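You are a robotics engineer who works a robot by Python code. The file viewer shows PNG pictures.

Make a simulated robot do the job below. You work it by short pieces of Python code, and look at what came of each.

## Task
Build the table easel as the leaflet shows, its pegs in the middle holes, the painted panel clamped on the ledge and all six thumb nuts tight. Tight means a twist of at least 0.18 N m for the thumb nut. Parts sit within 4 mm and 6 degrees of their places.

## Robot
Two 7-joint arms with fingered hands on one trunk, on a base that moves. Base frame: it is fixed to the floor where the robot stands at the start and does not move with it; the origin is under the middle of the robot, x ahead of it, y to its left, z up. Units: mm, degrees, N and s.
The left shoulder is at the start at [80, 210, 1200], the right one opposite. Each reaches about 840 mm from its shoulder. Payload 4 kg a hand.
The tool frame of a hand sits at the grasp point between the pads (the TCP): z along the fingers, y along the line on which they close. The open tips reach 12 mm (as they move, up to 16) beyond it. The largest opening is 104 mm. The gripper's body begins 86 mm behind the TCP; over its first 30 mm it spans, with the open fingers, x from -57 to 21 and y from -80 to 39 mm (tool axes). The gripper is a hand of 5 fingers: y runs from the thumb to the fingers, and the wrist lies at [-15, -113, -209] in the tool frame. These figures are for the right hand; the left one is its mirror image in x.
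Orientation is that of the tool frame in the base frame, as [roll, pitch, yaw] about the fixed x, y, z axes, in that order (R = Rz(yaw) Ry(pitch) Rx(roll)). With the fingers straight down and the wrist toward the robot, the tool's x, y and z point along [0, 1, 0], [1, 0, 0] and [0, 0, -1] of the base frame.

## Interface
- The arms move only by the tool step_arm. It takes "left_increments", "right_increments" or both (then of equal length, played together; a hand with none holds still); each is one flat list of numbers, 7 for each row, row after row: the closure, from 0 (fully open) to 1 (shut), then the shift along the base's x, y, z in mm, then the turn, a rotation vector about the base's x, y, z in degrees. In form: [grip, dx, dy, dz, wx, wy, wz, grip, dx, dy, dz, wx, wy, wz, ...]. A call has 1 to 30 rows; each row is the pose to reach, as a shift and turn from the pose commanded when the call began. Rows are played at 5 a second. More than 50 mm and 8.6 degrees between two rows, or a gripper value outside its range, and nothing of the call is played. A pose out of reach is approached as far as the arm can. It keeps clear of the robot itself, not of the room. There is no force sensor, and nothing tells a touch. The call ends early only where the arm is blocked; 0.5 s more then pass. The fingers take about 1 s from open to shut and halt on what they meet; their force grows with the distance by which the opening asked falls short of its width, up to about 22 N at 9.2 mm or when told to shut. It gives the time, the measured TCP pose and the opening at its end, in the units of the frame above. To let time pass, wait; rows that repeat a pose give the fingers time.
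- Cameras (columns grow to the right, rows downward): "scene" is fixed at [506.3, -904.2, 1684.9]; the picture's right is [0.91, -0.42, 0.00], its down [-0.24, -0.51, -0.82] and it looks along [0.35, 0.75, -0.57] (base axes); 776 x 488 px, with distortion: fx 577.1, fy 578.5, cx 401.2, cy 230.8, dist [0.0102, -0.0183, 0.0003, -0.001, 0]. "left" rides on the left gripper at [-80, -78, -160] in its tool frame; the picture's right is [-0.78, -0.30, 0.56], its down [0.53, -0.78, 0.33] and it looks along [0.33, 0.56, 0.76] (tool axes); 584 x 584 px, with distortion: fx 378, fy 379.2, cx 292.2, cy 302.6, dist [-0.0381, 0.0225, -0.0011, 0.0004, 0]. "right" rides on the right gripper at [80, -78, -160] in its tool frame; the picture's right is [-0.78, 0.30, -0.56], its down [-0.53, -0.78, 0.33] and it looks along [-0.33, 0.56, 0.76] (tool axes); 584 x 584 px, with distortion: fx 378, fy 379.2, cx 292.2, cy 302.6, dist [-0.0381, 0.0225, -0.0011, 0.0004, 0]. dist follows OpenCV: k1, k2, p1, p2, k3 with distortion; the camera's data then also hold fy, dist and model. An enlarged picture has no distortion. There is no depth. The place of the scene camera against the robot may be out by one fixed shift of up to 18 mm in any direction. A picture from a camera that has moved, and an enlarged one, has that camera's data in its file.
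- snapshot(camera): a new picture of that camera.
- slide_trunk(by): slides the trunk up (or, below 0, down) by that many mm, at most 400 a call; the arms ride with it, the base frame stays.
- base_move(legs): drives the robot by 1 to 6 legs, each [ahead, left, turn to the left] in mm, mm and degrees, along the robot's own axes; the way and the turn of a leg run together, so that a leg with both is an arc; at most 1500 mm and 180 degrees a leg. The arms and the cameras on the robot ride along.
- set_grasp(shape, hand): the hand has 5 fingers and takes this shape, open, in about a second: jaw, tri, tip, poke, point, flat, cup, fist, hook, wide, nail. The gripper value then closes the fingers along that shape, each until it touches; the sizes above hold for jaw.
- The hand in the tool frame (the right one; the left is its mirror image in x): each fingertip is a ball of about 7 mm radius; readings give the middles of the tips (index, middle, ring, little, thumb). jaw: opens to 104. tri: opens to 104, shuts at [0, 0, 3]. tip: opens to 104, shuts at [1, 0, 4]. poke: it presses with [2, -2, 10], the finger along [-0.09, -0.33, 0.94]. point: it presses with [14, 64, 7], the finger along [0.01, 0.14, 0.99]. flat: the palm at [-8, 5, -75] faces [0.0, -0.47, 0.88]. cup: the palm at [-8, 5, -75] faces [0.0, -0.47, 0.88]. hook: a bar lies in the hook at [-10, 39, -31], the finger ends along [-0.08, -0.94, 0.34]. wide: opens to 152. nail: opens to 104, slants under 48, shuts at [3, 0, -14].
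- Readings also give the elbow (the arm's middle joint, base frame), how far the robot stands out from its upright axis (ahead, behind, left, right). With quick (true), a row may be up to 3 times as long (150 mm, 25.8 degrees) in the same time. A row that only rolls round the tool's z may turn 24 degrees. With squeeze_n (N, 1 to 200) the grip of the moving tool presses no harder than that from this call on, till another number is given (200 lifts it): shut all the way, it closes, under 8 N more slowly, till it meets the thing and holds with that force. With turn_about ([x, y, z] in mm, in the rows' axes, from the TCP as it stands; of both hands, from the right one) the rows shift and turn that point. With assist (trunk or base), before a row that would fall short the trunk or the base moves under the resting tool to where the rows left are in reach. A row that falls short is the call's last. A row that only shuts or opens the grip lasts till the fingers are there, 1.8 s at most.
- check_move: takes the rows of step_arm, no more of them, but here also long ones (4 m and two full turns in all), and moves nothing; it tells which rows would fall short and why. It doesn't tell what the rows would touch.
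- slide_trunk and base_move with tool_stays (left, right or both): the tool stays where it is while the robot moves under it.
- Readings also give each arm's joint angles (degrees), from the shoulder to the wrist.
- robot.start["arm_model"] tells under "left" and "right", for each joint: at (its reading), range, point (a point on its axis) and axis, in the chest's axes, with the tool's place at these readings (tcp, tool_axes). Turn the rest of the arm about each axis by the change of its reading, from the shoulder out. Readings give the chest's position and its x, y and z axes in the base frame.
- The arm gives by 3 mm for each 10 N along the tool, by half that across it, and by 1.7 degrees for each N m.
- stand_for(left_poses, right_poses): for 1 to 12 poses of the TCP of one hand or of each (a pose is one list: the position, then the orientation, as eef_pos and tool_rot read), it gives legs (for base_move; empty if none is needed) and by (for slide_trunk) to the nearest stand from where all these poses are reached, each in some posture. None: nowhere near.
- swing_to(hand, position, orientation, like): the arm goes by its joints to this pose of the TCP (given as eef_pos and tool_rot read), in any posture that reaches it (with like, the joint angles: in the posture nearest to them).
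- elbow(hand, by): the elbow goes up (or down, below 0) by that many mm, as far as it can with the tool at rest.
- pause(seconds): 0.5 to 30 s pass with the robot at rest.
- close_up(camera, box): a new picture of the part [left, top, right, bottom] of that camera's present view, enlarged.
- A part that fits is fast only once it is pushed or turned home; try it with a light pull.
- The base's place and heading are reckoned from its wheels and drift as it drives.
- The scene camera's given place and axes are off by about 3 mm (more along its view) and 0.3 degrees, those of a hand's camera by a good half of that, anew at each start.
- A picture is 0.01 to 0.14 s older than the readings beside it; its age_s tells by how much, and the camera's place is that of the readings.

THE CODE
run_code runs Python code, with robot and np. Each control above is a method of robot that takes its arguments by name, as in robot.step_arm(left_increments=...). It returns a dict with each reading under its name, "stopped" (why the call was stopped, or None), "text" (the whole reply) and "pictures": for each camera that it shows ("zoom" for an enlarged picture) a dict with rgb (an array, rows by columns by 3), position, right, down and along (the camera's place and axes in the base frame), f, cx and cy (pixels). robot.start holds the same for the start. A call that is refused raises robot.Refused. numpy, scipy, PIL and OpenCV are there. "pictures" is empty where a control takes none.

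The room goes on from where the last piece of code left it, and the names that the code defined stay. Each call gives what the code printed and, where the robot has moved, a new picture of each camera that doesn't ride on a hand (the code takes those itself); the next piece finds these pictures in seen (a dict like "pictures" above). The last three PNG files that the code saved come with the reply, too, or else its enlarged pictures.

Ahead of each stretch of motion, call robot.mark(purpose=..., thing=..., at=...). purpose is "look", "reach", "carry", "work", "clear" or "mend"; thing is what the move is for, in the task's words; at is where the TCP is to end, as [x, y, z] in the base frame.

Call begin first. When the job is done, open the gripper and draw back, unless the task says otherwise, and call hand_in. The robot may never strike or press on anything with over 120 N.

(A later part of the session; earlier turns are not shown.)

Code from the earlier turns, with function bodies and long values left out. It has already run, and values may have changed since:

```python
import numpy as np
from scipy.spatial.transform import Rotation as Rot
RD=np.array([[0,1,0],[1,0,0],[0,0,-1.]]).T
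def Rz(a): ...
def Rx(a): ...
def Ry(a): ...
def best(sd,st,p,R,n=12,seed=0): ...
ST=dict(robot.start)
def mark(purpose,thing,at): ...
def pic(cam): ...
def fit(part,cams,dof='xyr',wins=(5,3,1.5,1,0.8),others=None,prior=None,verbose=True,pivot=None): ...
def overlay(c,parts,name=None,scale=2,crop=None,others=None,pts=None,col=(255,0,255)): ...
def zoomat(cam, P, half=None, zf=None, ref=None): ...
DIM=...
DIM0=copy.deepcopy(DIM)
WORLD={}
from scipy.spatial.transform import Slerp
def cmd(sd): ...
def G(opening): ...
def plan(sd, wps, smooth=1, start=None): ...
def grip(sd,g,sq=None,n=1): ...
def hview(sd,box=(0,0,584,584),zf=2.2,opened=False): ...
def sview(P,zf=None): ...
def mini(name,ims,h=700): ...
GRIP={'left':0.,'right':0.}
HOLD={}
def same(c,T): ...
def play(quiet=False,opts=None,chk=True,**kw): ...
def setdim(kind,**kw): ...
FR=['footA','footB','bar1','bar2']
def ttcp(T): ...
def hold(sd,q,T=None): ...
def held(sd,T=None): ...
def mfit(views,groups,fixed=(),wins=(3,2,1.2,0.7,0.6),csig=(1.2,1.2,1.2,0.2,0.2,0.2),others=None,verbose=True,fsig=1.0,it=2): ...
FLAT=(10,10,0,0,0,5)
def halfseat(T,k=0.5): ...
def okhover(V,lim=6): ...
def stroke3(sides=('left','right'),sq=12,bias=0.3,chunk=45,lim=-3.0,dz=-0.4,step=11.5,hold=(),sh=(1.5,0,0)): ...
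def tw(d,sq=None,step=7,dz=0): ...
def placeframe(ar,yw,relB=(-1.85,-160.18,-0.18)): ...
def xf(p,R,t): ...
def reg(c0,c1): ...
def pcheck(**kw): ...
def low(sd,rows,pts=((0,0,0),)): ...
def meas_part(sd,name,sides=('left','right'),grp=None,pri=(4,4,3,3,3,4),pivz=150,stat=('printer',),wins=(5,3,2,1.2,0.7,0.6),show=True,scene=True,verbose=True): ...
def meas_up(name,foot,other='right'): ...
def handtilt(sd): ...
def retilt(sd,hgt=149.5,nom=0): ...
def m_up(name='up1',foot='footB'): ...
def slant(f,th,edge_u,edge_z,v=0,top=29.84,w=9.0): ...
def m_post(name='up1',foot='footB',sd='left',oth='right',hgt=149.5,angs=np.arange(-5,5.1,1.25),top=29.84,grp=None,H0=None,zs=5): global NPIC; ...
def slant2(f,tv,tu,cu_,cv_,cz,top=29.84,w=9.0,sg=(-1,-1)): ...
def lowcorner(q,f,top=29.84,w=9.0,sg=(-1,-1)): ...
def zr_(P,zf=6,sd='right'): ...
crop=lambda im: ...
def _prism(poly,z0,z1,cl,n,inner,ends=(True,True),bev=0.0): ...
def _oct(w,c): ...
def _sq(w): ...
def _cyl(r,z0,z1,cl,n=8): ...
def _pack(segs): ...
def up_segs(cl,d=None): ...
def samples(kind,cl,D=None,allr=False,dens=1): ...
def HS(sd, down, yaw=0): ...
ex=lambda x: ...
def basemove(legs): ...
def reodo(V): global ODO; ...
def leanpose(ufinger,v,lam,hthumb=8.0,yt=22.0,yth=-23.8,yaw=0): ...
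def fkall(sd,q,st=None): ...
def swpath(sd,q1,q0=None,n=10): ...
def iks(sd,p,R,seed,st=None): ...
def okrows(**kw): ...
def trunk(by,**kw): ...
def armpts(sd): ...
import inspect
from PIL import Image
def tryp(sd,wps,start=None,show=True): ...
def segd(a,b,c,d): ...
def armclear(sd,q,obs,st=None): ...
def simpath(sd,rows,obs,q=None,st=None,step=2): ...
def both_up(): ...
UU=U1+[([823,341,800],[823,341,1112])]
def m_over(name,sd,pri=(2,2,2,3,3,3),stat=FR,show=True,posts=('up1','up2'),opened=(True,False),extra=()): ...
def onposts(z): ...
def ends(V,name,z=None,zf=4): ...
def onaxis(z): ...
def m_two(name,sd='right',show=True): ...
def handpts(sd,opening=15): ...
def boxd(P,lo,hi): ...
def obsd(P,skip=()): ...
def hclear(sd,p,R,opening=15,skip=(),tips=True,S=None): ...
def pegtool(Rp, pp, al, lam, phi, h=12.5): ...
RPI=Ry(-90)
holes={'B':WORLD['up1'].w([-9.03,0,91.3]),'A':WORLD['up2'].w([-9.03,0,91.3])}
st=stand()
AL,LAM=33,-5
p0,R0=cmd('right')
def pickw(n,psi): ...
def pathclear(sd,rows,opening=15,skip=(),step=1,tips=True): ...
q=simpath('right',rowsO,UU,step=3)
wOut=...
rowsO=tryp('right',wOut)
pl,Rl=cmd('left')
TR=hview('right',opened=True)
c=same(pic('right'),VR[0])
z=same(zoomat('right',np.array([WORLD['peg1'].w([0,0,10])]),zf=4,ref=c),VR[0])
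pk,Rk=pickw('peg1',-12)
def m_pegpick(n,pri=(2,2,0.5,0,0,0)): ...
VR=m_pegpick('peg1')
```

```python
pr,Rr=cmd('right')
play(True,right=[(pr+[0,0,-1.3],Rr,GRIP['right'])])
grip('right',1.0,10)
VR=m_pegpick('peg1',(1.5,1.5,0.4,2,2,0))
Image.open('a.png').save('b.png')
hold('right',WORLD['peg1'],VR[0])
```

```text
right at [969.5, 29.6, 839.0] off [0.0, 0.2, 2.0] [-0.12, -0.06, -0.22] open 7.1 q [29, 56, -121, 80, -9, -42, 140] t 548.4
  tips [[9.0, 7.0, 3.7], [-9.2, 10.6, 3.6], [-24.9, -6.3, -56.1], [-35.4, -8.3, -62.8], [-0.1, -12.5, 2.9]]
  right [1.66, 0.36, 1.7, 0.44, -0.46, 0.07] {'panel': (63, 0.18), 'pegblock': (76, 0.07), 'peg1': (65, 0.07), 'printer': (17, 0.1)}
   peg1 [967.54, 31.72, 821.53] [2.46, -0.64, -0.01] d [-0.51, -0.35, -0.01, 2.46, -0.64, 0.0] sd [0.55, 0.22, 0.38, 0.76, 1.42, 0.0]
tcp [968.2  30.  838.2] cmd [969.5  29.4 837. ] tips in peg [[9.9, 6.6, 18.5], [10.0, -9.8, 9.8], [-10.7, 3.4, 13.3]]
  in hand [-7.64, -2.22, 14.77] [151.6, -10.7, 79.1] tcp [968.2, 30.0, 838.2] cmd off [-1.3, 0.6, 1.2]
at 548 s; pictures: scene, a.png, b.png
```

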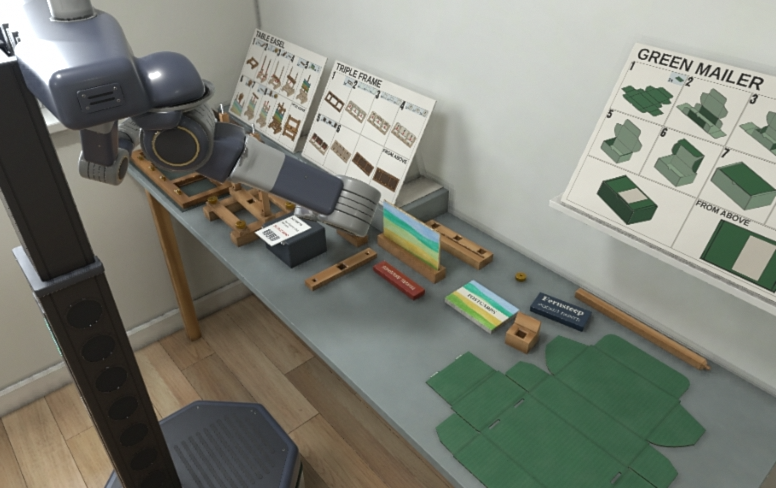

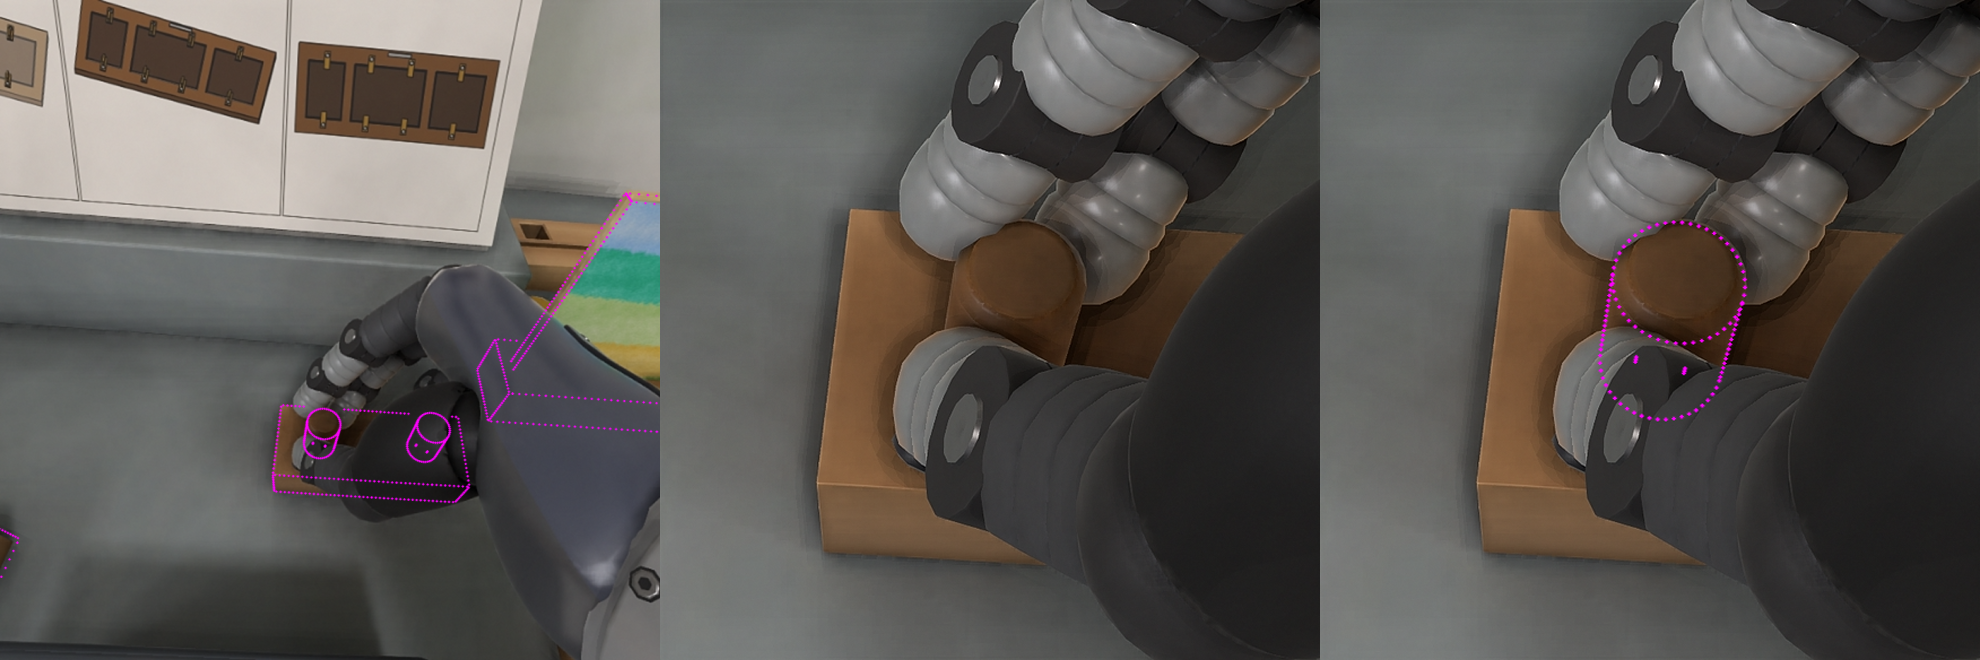

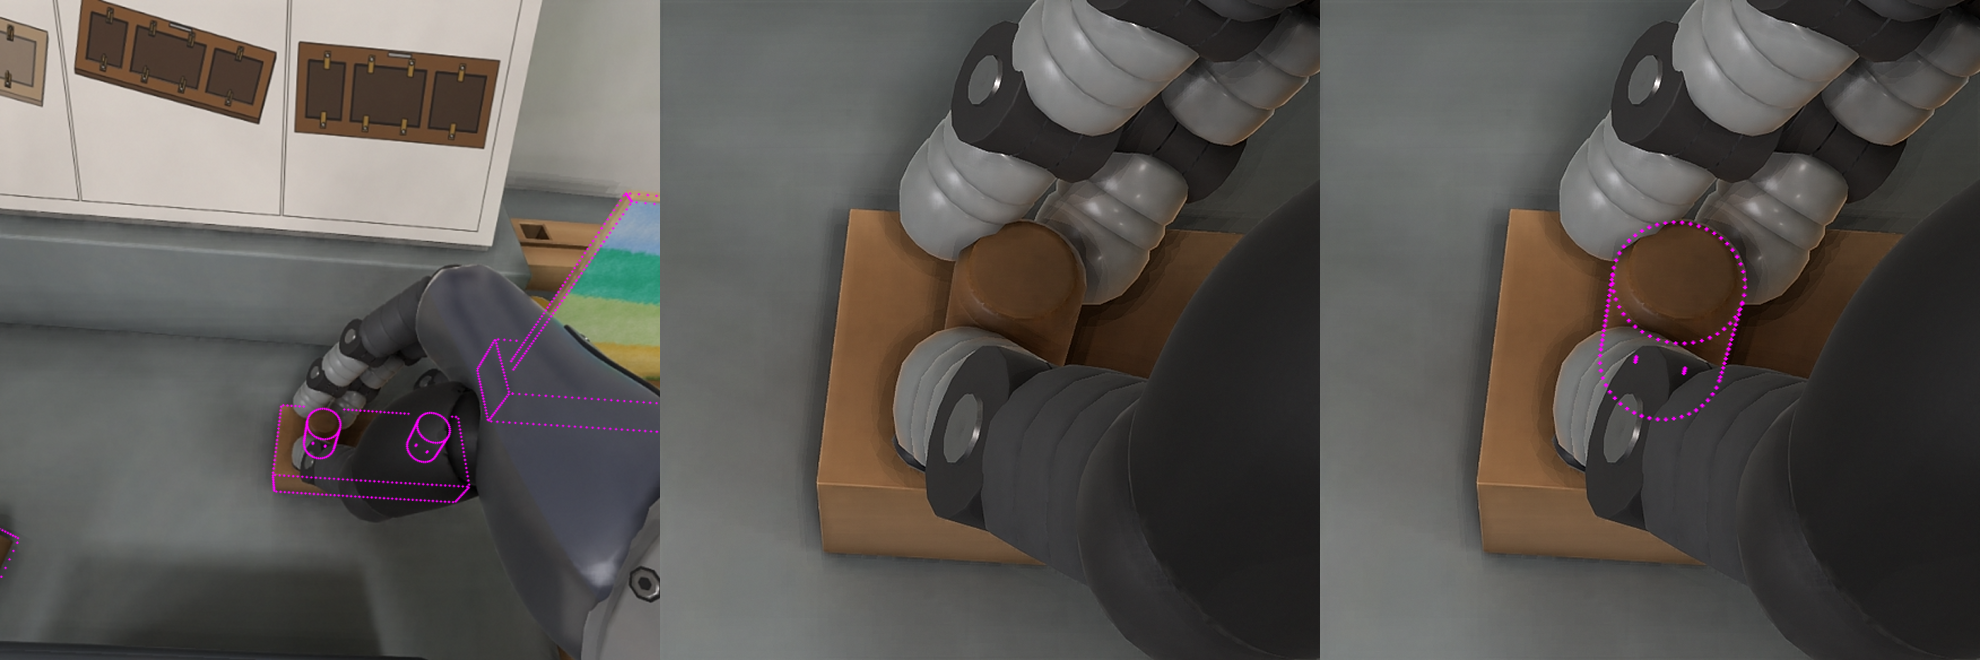

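```python
pr,Rr=cmd('right')
mark('carry','peg',pr+[0,0,36])
play(right=plan('right',[(pr+[0,0,36],Rr,None,45)])); print(ST['right_fingertips'])
TR=hview('right'); q=held('right',TR); c=pic('right'); z=zoomat('right',np.array([q.w([0,0,5])]),zf=4,ref=c)
s_=sview(np.array([q.w([0,0,-5])]),zf=6)
mini('a.png',[c,z,s_],h=560)
```

```text
right at [970.3, 29.6, 874.1] off [0.8, 0.2, 1.1] [-0.23, -0.12, -0.37] open 6.1 q [30, 61, -120, 86, -3, -45, 137] t 550.7
[[7.6, 6.8, 3.7], [-9.2, 10.6, 3.6], [-25.4, -4.8, -65.9], [-37.0, -6.2, -69.6], [0.4, -11.9, 2.9]]
at 551 s; pictures: scene
```

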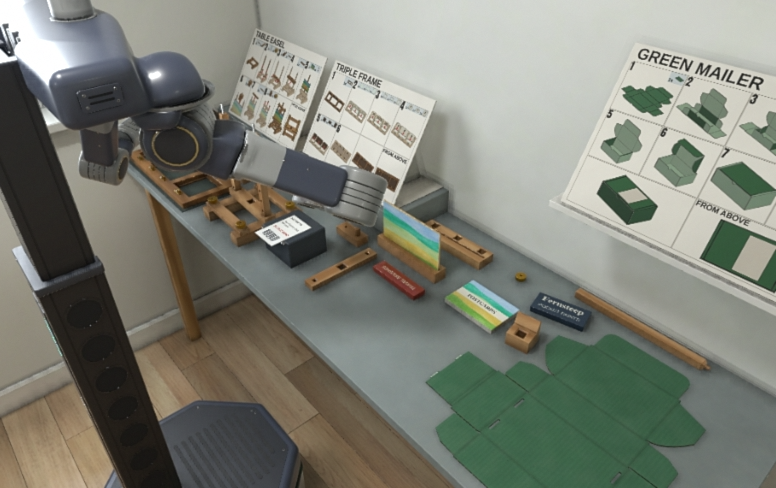

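```python
_mini=mini
def mini(name,ims,h=700):
    ims=[i['rgb'] if isinstance(i,dict) else i for i in ims]
    w=sum(i.shape[1]/i.shape[0] for i in ims); _mini(name,ims,int(min(h,1950/w)))
mini('a.png',[z,overlay(z,[q],scale=1),s_],h=560)
```

```text
at 551 s; pictures: a.png
```

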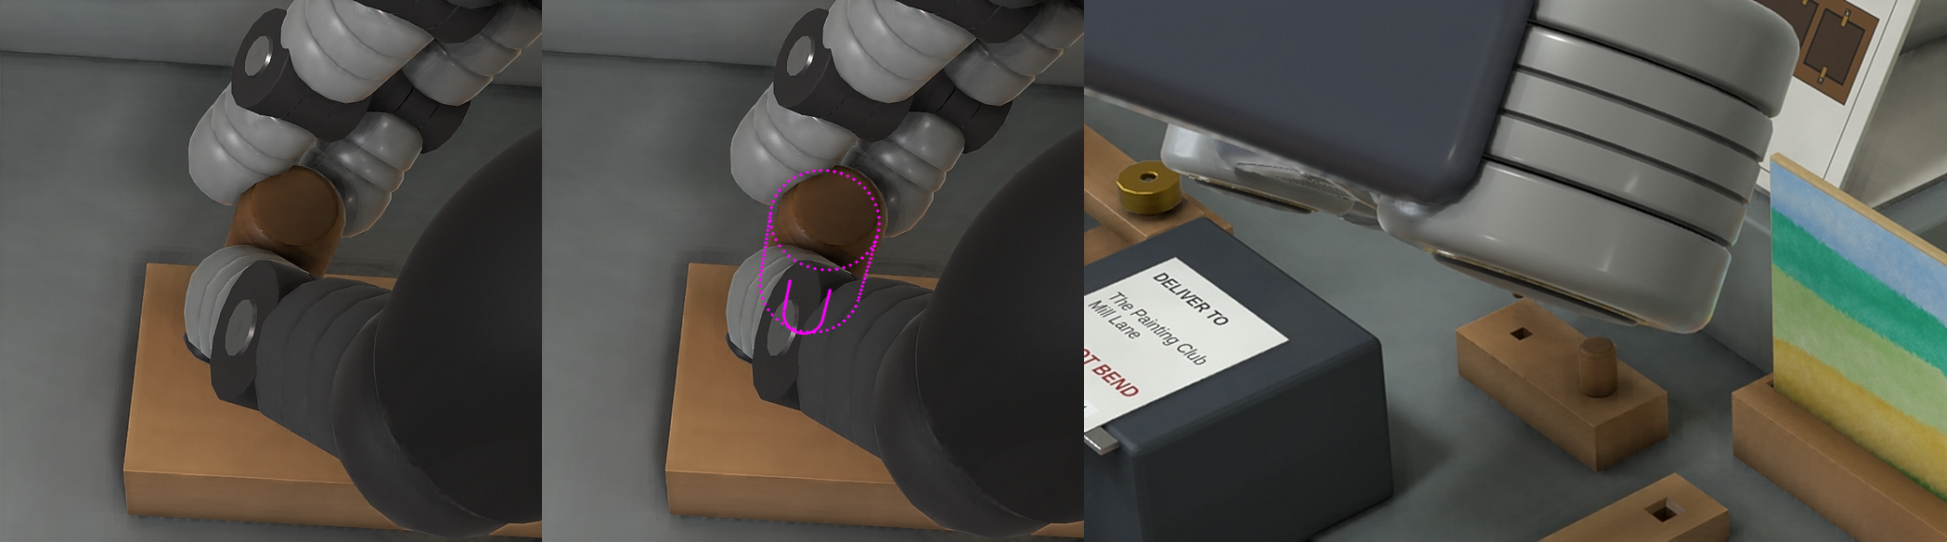

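```python
setdim('peg',T=17.5) if 0 else None
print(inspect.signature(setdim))
DIM['peg']['T']=17.5; DIM0['peg']['T']=17.5
q=fit(held('right',TR),[z],'xyab',wins=(2,1.2,.8,.6),prior=(1.5,1.5,1,5,5,1),pivot=(0,0,13),others=[])
hold('right',q,TR)
def pegpose(hn,d,phi_ref=None):
    U=WORLD['up2' if hn=='A' else 'up1']; return U.w([-9.03-d,0,91.3]),U.R@Ry(-90)
def pegtarget(hn,d,phi):
    # tool pose: held peg on the hole's axis, hand rolled as pegtool(phi)
    pp,Rp=pegpose(hn,d); _,Rn=pegtool(Rp,pp,AL,LAM,phi)
    n,k,pr_,Rr_=HOLD['right']; ax=Rn@Rr_[:,2]; v=np.cross(ax,Rp[:,2]); D=Rot.from_rotvec(v/np.linalg.norm(v)*np.arcsin(np.linalg.norm(v))).as_matrix()
    R=D@Rn; return pp-R@pr_,R
pk,Rk=cmd('right')
pi_,Ri_=pegtarget('A',30,66)
sl=Slerp([0,1],Rot.from_matrix([Rk,Ri_]))
wC=[([915,42,950],sl(0.2).as_matrix(),1,200,40),([800,65,975],sl(0.62).as_matrix(),1,200,40),([752,150,955],sl(0.85).as_matrix(),1,200,40),([750,265,922],sl(0.98).as_matrix(),1,200,40),(pi_+[-4,0,0],Ri_,1,150,40),(pi_,Ri_,1,40,40)]
rowsC=tryp('right',wC); tryp('right',wC+[(pi_+[31,0,0],Ri_,1,40)])
print(pathclear('right',rowsC,15,('peg1',))); print(low('right',rowsC,pts=((0,0,-18),)))
simpath('right',rowsC,UU,step=3)
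```

```text
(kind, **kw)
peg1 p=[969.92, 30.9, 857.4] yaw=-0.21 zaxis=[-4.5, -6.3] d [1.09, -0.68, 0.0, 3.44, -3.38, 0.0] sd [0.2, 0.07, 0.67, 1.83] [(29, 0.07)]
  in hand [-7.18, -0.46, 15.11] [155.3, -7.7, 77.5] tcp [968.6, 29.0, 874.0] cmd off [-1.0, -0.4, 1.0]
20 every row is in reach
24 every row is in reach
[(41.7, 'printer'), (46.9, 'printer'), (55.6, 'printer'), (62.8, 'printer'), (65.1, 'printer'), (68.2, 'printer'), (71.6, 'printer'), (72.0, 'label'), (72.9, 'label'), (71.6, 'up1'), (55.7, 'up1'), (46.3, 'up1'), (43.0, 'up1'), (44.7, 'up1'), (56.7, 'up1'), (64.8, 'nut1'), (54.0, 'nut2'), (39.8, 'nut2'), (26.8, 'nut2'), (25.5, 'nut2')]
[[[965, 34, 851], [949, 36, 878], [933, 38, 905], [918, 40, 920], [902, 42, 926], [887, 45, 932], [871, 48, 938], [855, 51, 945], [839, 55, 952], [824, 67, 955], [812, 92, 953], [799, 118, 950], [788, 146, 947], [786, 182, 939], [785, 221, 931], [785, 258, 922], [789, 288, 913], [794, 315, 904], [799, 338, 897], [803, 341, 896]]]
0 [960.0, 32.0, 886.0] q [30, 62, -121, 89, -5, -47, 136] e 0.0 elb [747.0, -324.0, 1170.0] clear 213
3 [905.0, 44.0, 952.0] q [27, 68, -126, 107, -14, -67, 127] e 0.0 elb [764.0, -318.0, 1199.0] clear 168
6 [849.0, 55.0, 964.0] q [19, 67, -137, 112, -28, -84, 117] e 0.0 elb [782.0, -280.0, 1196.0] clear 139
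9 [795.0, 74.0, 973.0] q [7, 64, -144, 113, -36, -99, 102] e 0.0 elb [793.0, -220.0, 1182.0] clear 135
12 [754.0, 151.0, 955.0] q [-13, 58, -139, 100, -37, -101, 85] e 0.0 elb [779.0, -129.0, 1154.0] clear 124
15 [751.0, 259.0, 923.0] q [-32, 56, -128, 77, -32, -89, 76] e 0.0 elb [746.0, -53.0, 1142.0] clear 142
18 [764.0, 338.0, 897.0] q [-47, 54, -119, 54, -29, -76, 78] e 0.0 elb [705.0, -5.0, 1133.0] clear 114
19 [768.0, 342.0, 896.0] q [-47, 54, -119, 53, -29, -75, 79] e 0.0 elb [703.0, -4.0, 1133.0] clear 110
at 551 s; pictures: scene
```

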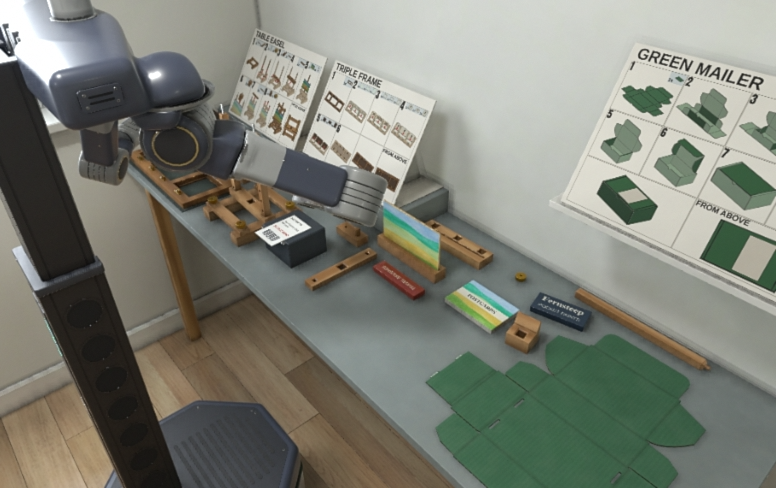

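```python
mark('carry','peg',pi_)
play(right=rowsC); print(ST['right_fingertips'],armpts('right'))
TL=hview('left',opened=True); TR=hview('right')
q=held('right',TR)
V=mfit([TL,TR],[(['up2'],(.2,.2,.3,.6,.6,.6),WORLD['up2'].w([0,0,13])),(['up1'],(.2,.2,.3,.6,.6,.6),WORLD['up1'].w([0,0,13]))],fixed=FR+['rail','nut2','nut3'],csig=(2,2,2,.25,.25,.25),wins=(5,3,2,1.2,.7,.6))
q=held('right',V[1])
cl=same(pic('left'),V[0]); cr=same(pic('right'),V[1])
zl=same(zoomat('left',np.array([q.w([0,0,-5])]),zf=4.5,ref=cl),V[0]); zr=same(zoomat('right',np.array([q.w([0,0,-5])]),zf=4.5,ref=cr),V[1])
ps=[WORLD[n] for n in FR+['rail','up1','up2','peg1']]
mini('b.png',[overlay(cl,ps,scale=1.6),overlay(cr,ps,scale=1.6)],h=930)
mini('a.png',[overlay(zl,ps,scale=1.6),overlay(zr,ps,scale=1.6)],h=930)
```

```text
right at [768.7, 340.8, 897.4] off [0.9, -0.9, 1.7] [-0.15, 0.1, -0.04] open 7.2 q [-44, 50, -111, 54, -37, -73, 74] t 555.2
[[9.2, 6.4, 4.2], [-10.0, 10.8, 4.4], [-25.3, -3.1, -66.2], [-36.4, -5.0, -71.2], [-0.4, -10.8, 1.9]] (array([ 704.77,  -27.71, 1111.8 ]), array([587.74, 191.98, 939.77]))
  left [-1.91, 1.5, 1.02, 0.25, -0.07, -0.25] {'up2': (367, 0.07), 'footA': (184, 0.15), 'bar1': (205, 0.17), 'rail': (144, 0.32), 'nut3': (222, 0.24), 'up1': (84, 0.08), 'footB': (38, 0.09), 'bar2': (53, 0.17), 'nut2': (94, 0.23)}
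  right [-1.54, -0.83, -1.62, 0.3, 0.76, 0.37] {'up2': (150, 0.11), 'footA': (62, 0.07), 'bar2': (99, 0.09), 'nut2': (292, 0.17), 'nut3': (79, 0.26)}
   up2 [823.74, 340.68, 803.75] [0.93, 0.48, -0.88] d [0.4, -0.17, -0.54, 1.07, 0.39, 0.06] sd [0.08, 0.15, 0.1, 0.11, 0.07, 0.22]
   up1 [821.62, 180.63, 803.95] [0.01, -0.11, -0.87] d [-0.15, -0.03, -0.0, 0.01, -0.11, -0.57] sd [0.15, 0.2, 0.3, 0.55, 0.18, 0.36]
at 555 s; pictures: scene, b.png, a.png
```

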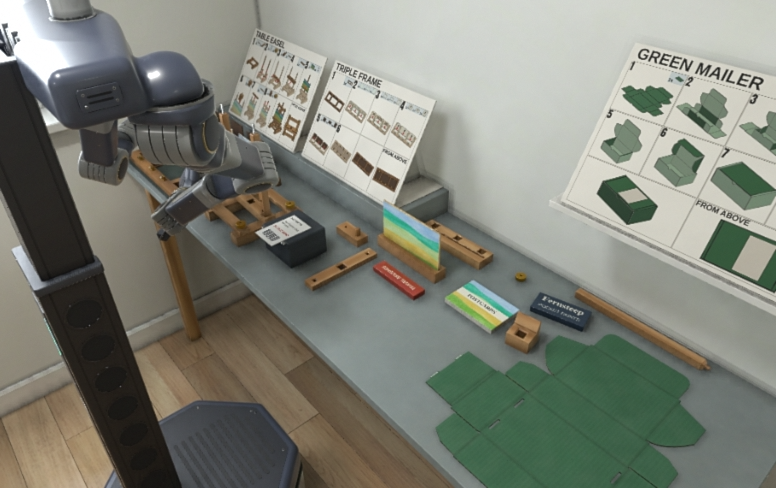

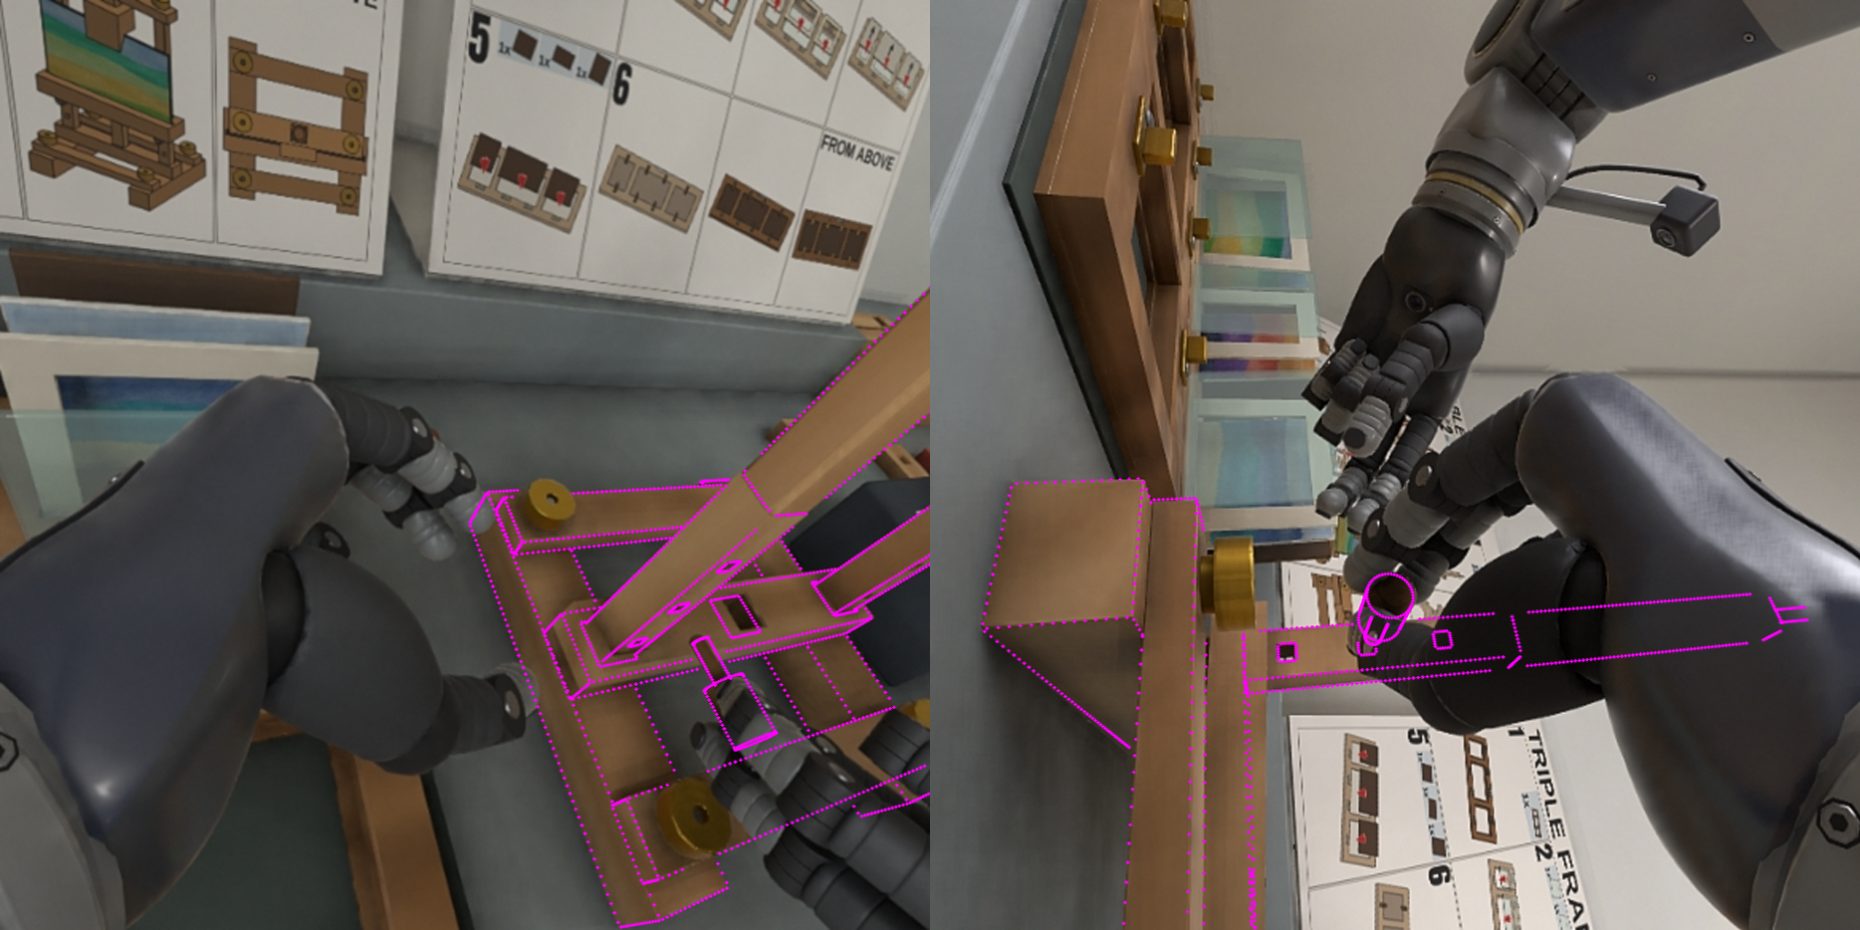

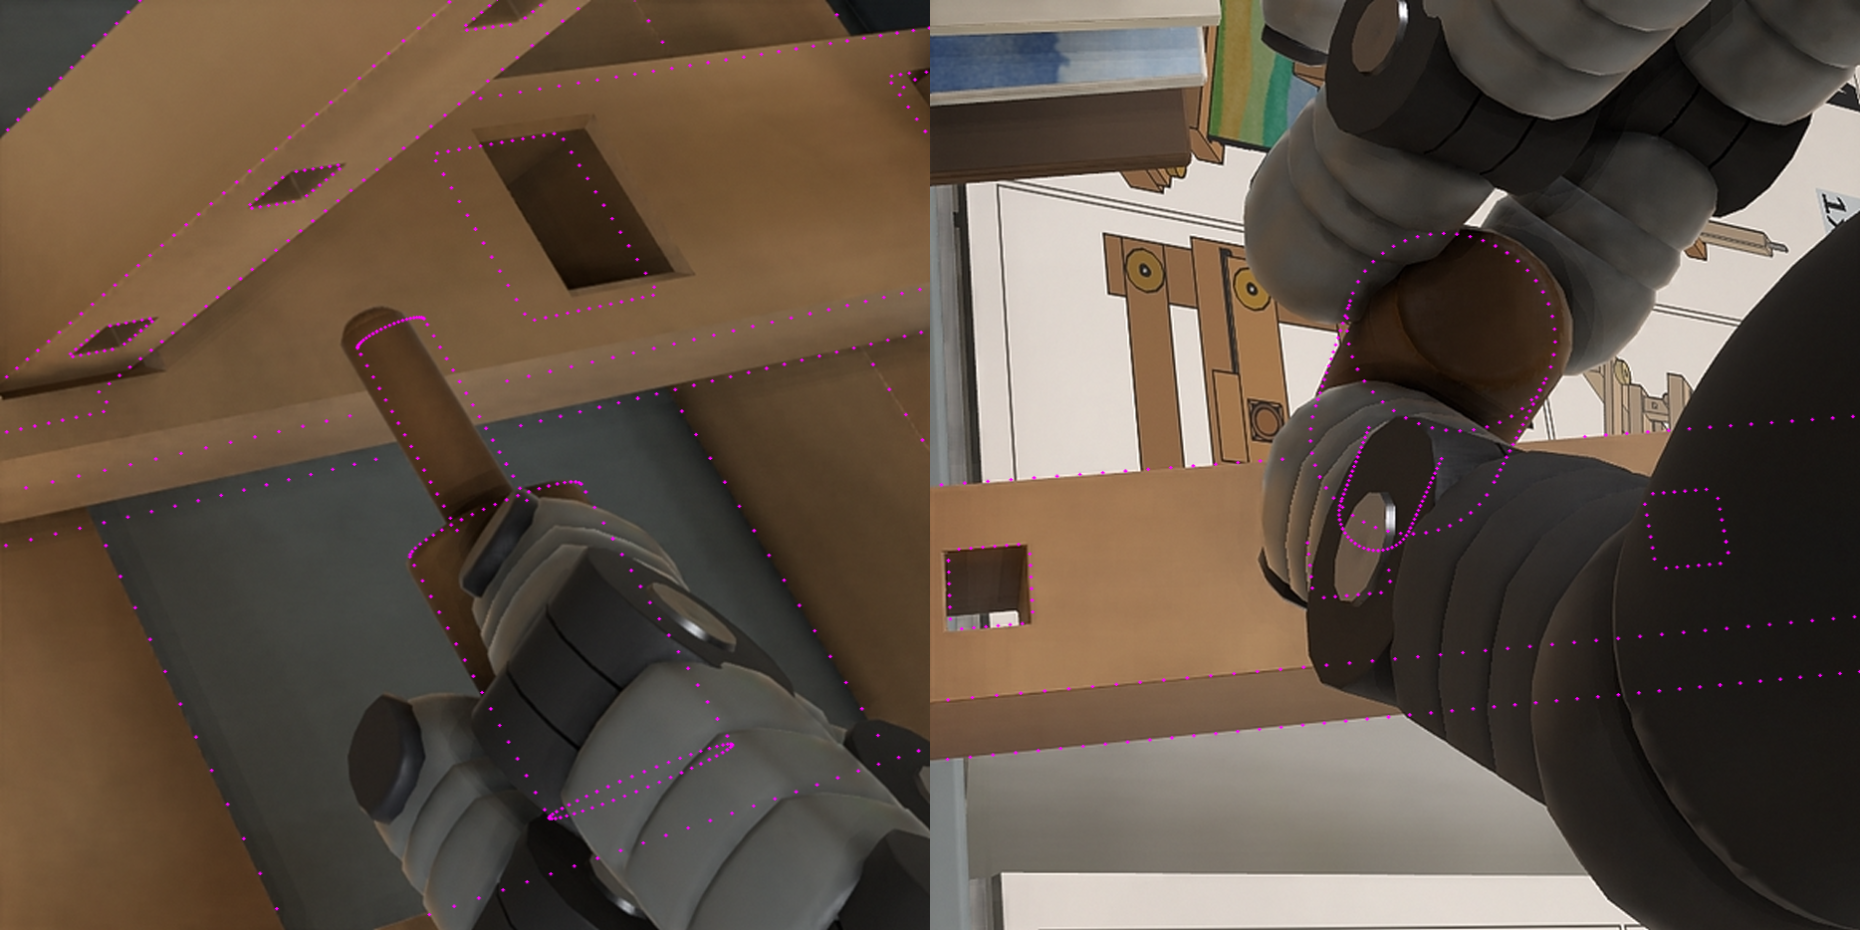

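```python
print(WORLD['rail'])
q=WORLD['rail']; q0=q.copy()
V=mfit([TL,TR],[(['rail'],(.5,.5,8,3,1,.5))],fixed=FR+['up1','up2','nut2','nut3'],csig=(2,2,2,.25,.25,.25),wins=(10,7,5,3,2,1.2,.7,.6))
cl=same(pic('left'),V[0]); cr=same(pic('right'),V[1])
zl2=same(zoomat('left',np.array([[815,300,845.]]),zf=2.2,ref=cl),V[0]); zr2=same(zoomat('right',np.array([[806,300,845.]]),zf=2.2,ref=cr),V[1])
ps=[WORLD[n] for n in FR+['rail','up1','up2']]
mini('a.png',[overlay(zl2,ps,scale=1.6),overlay(zr2,ps,scale=1.6)],h=930)
s_=sview(np.array([[822,260,850.]]),zf=6); overlay(s_,ps,'b.png',scale=1.5)
```

```text
rail p=[822.62, 260.86, 829.81] yaw=-0.60 zaxis=[0.2, 0.1]
  left [-1.99, 1.52, 1.18, 0.24, -0.06, -0.27] {'up2': (354, 0.07), 'rail': (431, 0.07), 'footA': (183, 0.11), 'bar1': (204, 0.18), 'nut3': (221, 0.24), 'footB': (39, 0.1), 'up1': (83, 0.1), 'bar2': (51, 0.12), 'nut2': (94, 0.19)}
  right [1.09, -1.67, -0.17, -0.07, -0.22, 0.35] {'rail': (48, 0.14), 'footA': (70, 0.12), 'bar2': (95, 0.19), 'up2': (126, 0.1), 'nut2': (292, 0.07)}
   rail [822.5, 260.64, 835.06] [2.71, 0.57, -0.73] d [-0.12, -0.22, 5.26, 2.83, 0.34, -0.15] sd [0.06, 0.13, 0.11, 0.06, 0.19, 0.03]
at 555 s; pictures: a.png, b.png
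```

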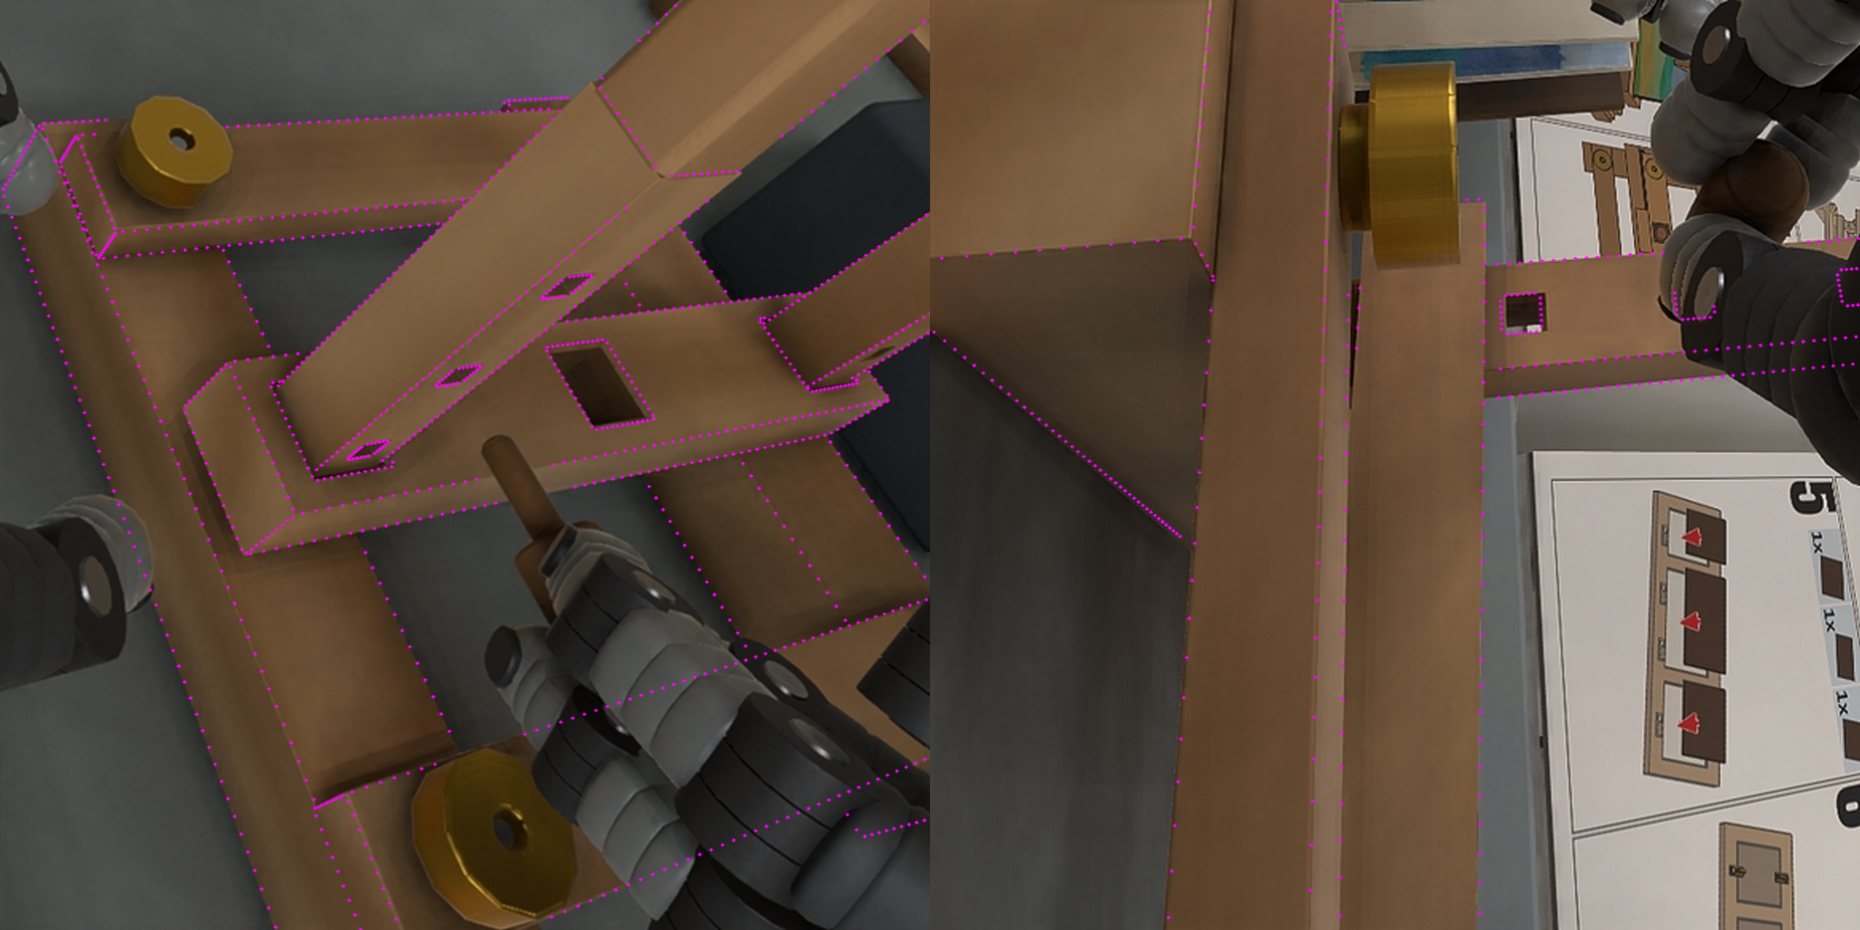

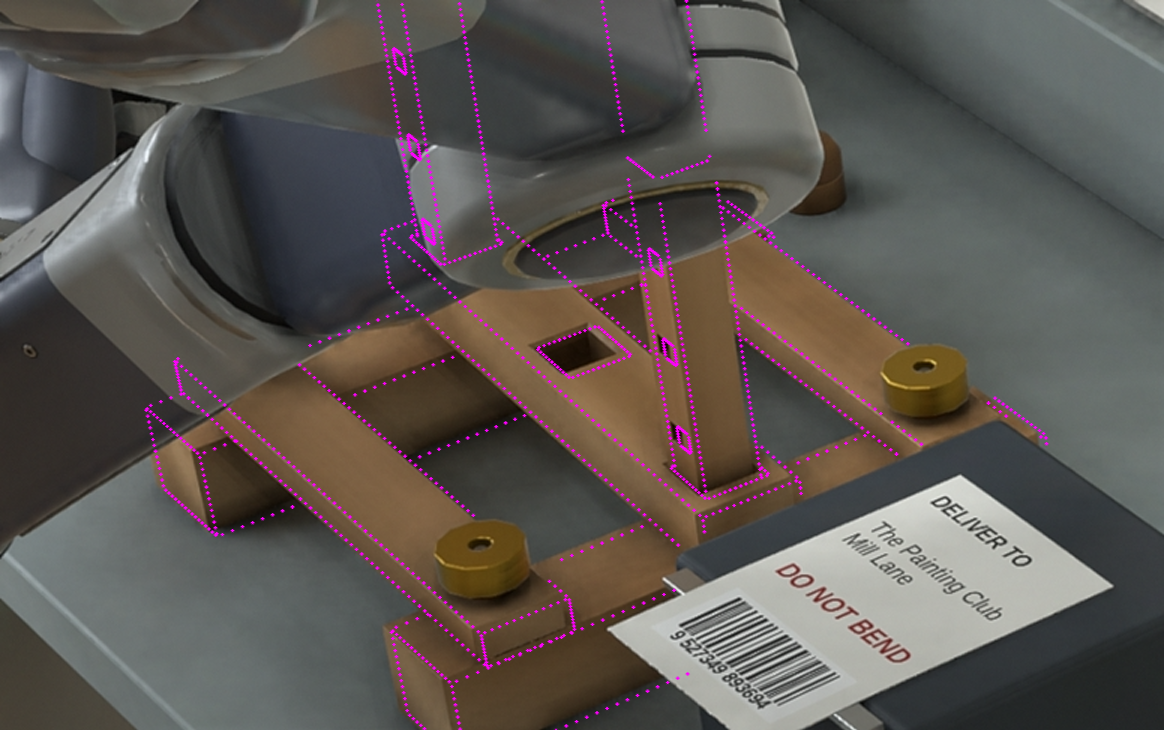

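```python
def handhand(pl,Rl,ol,pr,Rr,orr):
    A=handpts('left',ol); Bq=handpts('right',orr)
    PA=A[:,:3]@Rl.T+pl; PB=Bq[:,:3]@Rr.T+pr
    return round(float((np.linalg.norm(PA[:,None]-PB[None],axis=2)-A[:,3][:,None]-Bq[:,3][None]).min()),1)
halfseat(V[0],0.8)
q=WORLD['rail']; RLg=Rz(q.yaw())@Rx(-52)@RD
pLg=q.w([0,89,16.6])+RLg[:,1]*1.2+[0,2.5,0]
print(pLg,handhand(pLg,RLg,44,*cmd('right'),10),handhand(pLg-RLg[:,2]*30,RLg,44,*cmd('right'),10),hclear('left',pLg+[0,0,-9],RLg,32,skip=('rail','peg1')))
wL=[(pLg-RLg[:,2]*28,RLg,G(45),110,30),(pLg,RLg,None,60)]
rowsL=tryp('left',wL)
mark('mend','lower rail',pLg)
play(left=rowsL)
grip('left',1.0,14)
pl,Rl=cmd('left')
play(left=[(pl+[0,0,-d],Rl,1.0) for d in(2.5,5,7.5,10,11.5)]); print(ST['left_fingertips'])
TL=hview('left',opened=True); TR=hview('right')
WORLD['rail'].p[2]=830.5; WORLD['rail'].R=Rz(-0.6)
V=mfit([TL,TR],[(['rail'],(.5,.5,5,2,1,.5)),(['up2'],(.2,.2,.3,.6,.6,.6),WORLD['up2'].w([0,0,13]))],fixed=FR+['up1','nut2','nut3'],csig=(2,2,2,.25,.25,.25),wins=(7,5,3,2,1.2,.7,.6))
cl=same(pic('left'),V[0]); cr=same(pic('right'),V[1]); ps=[WORLD[n] for n in FR+['rail','up1','up2']]
mini('a.png',[overlay(cl,ps,scale=1.6),overlay(cr,ps,scale=1.6)],h=930); print(ttcp(V[0])[0],cmd('left')[0])
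```

```text
[825.03 351.23 855.85] 12.9 21.3 (0.5, 'footA')
7 every row is in reach
left at [824.3, 352.6, 854.0] off [-0.7, 1.3, -1.9] [0.09, -0.49, -0.11] open 43.8 q [89, 14, -42, 70, 70, -90, -37] t 557.0
left at [824.8, 352.7, 853.8] off [-0.2, 1.5, -2.1] [0.09, -0.56, -0.03] open 27.2 q [89, 14, -42, 70, 70, -90, -37] t 558.5
  tips [[-8.8, 21.0, 4.1], [8.0, 21.1, 3.6], [23.3, -7.5, -60.2], [36.6, -7.1, -65.7], [0.1, -21.3, 2.7]]
left at [825.7, 352.5, 844.4] off [0.6, 1.2, 0.0] [-0.01, -0.74, 0.11] open 27.2 q [88, 14, -42, 67, 70, -89, -39] t 559.9
[[-9.2, 20.1, 4.4], [8.3, 19.8, 4.2], [25.1, -4.3, -66.2], [36.9, -6.2, -71.3], [-0.6, -20.7, 3.2]]
  left [-2.65, 1.01, -0.11, 0.12, 0.06, -0.21] {'nut3': (96, 0.2), 'up2': (398, 0.05), 'bar1': (62, 0.33), 'footA': (40, 0.11), 'rail': (369, 0.06), 'footB': (41, 0.08), 'up1': (70, 0.12), 'bar2': (19, 0.23), 'nut2': (86, 0.26)}
  right [0.24, -2.16, -0.42, -0.23, -0.03, 0.05] {'rail': (105, 0.11), 'up2': (148, 0.08), 'footA': (81, 0.09), 'bar2': (99, 0.27), 'nut2': (292, 0.09), 'nut3': (86, 0.05)}
   rail [822.72, 260.68, 830.23] [-0.08, -0.26, -0.77] d [0.22, 0.04, -0.27, -0.09, -0.26, -0.17] sd [0.07, 0.09, 0.07, 0.06, 0.15, 0.05]
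   up2 [823.91, 340.62, 804.46] [-0.06, 0.04, -0.99] d [0.08, 0.17, 0.72, -1.0, -0.43, -0.11] sd [0.1, 0.11, 0.11, 0.09, 0.1, 0.21]
[824.79 352.29 846.58] [825.03 351.23 844.35]
at 560 s; pictures: scene, a.png
```

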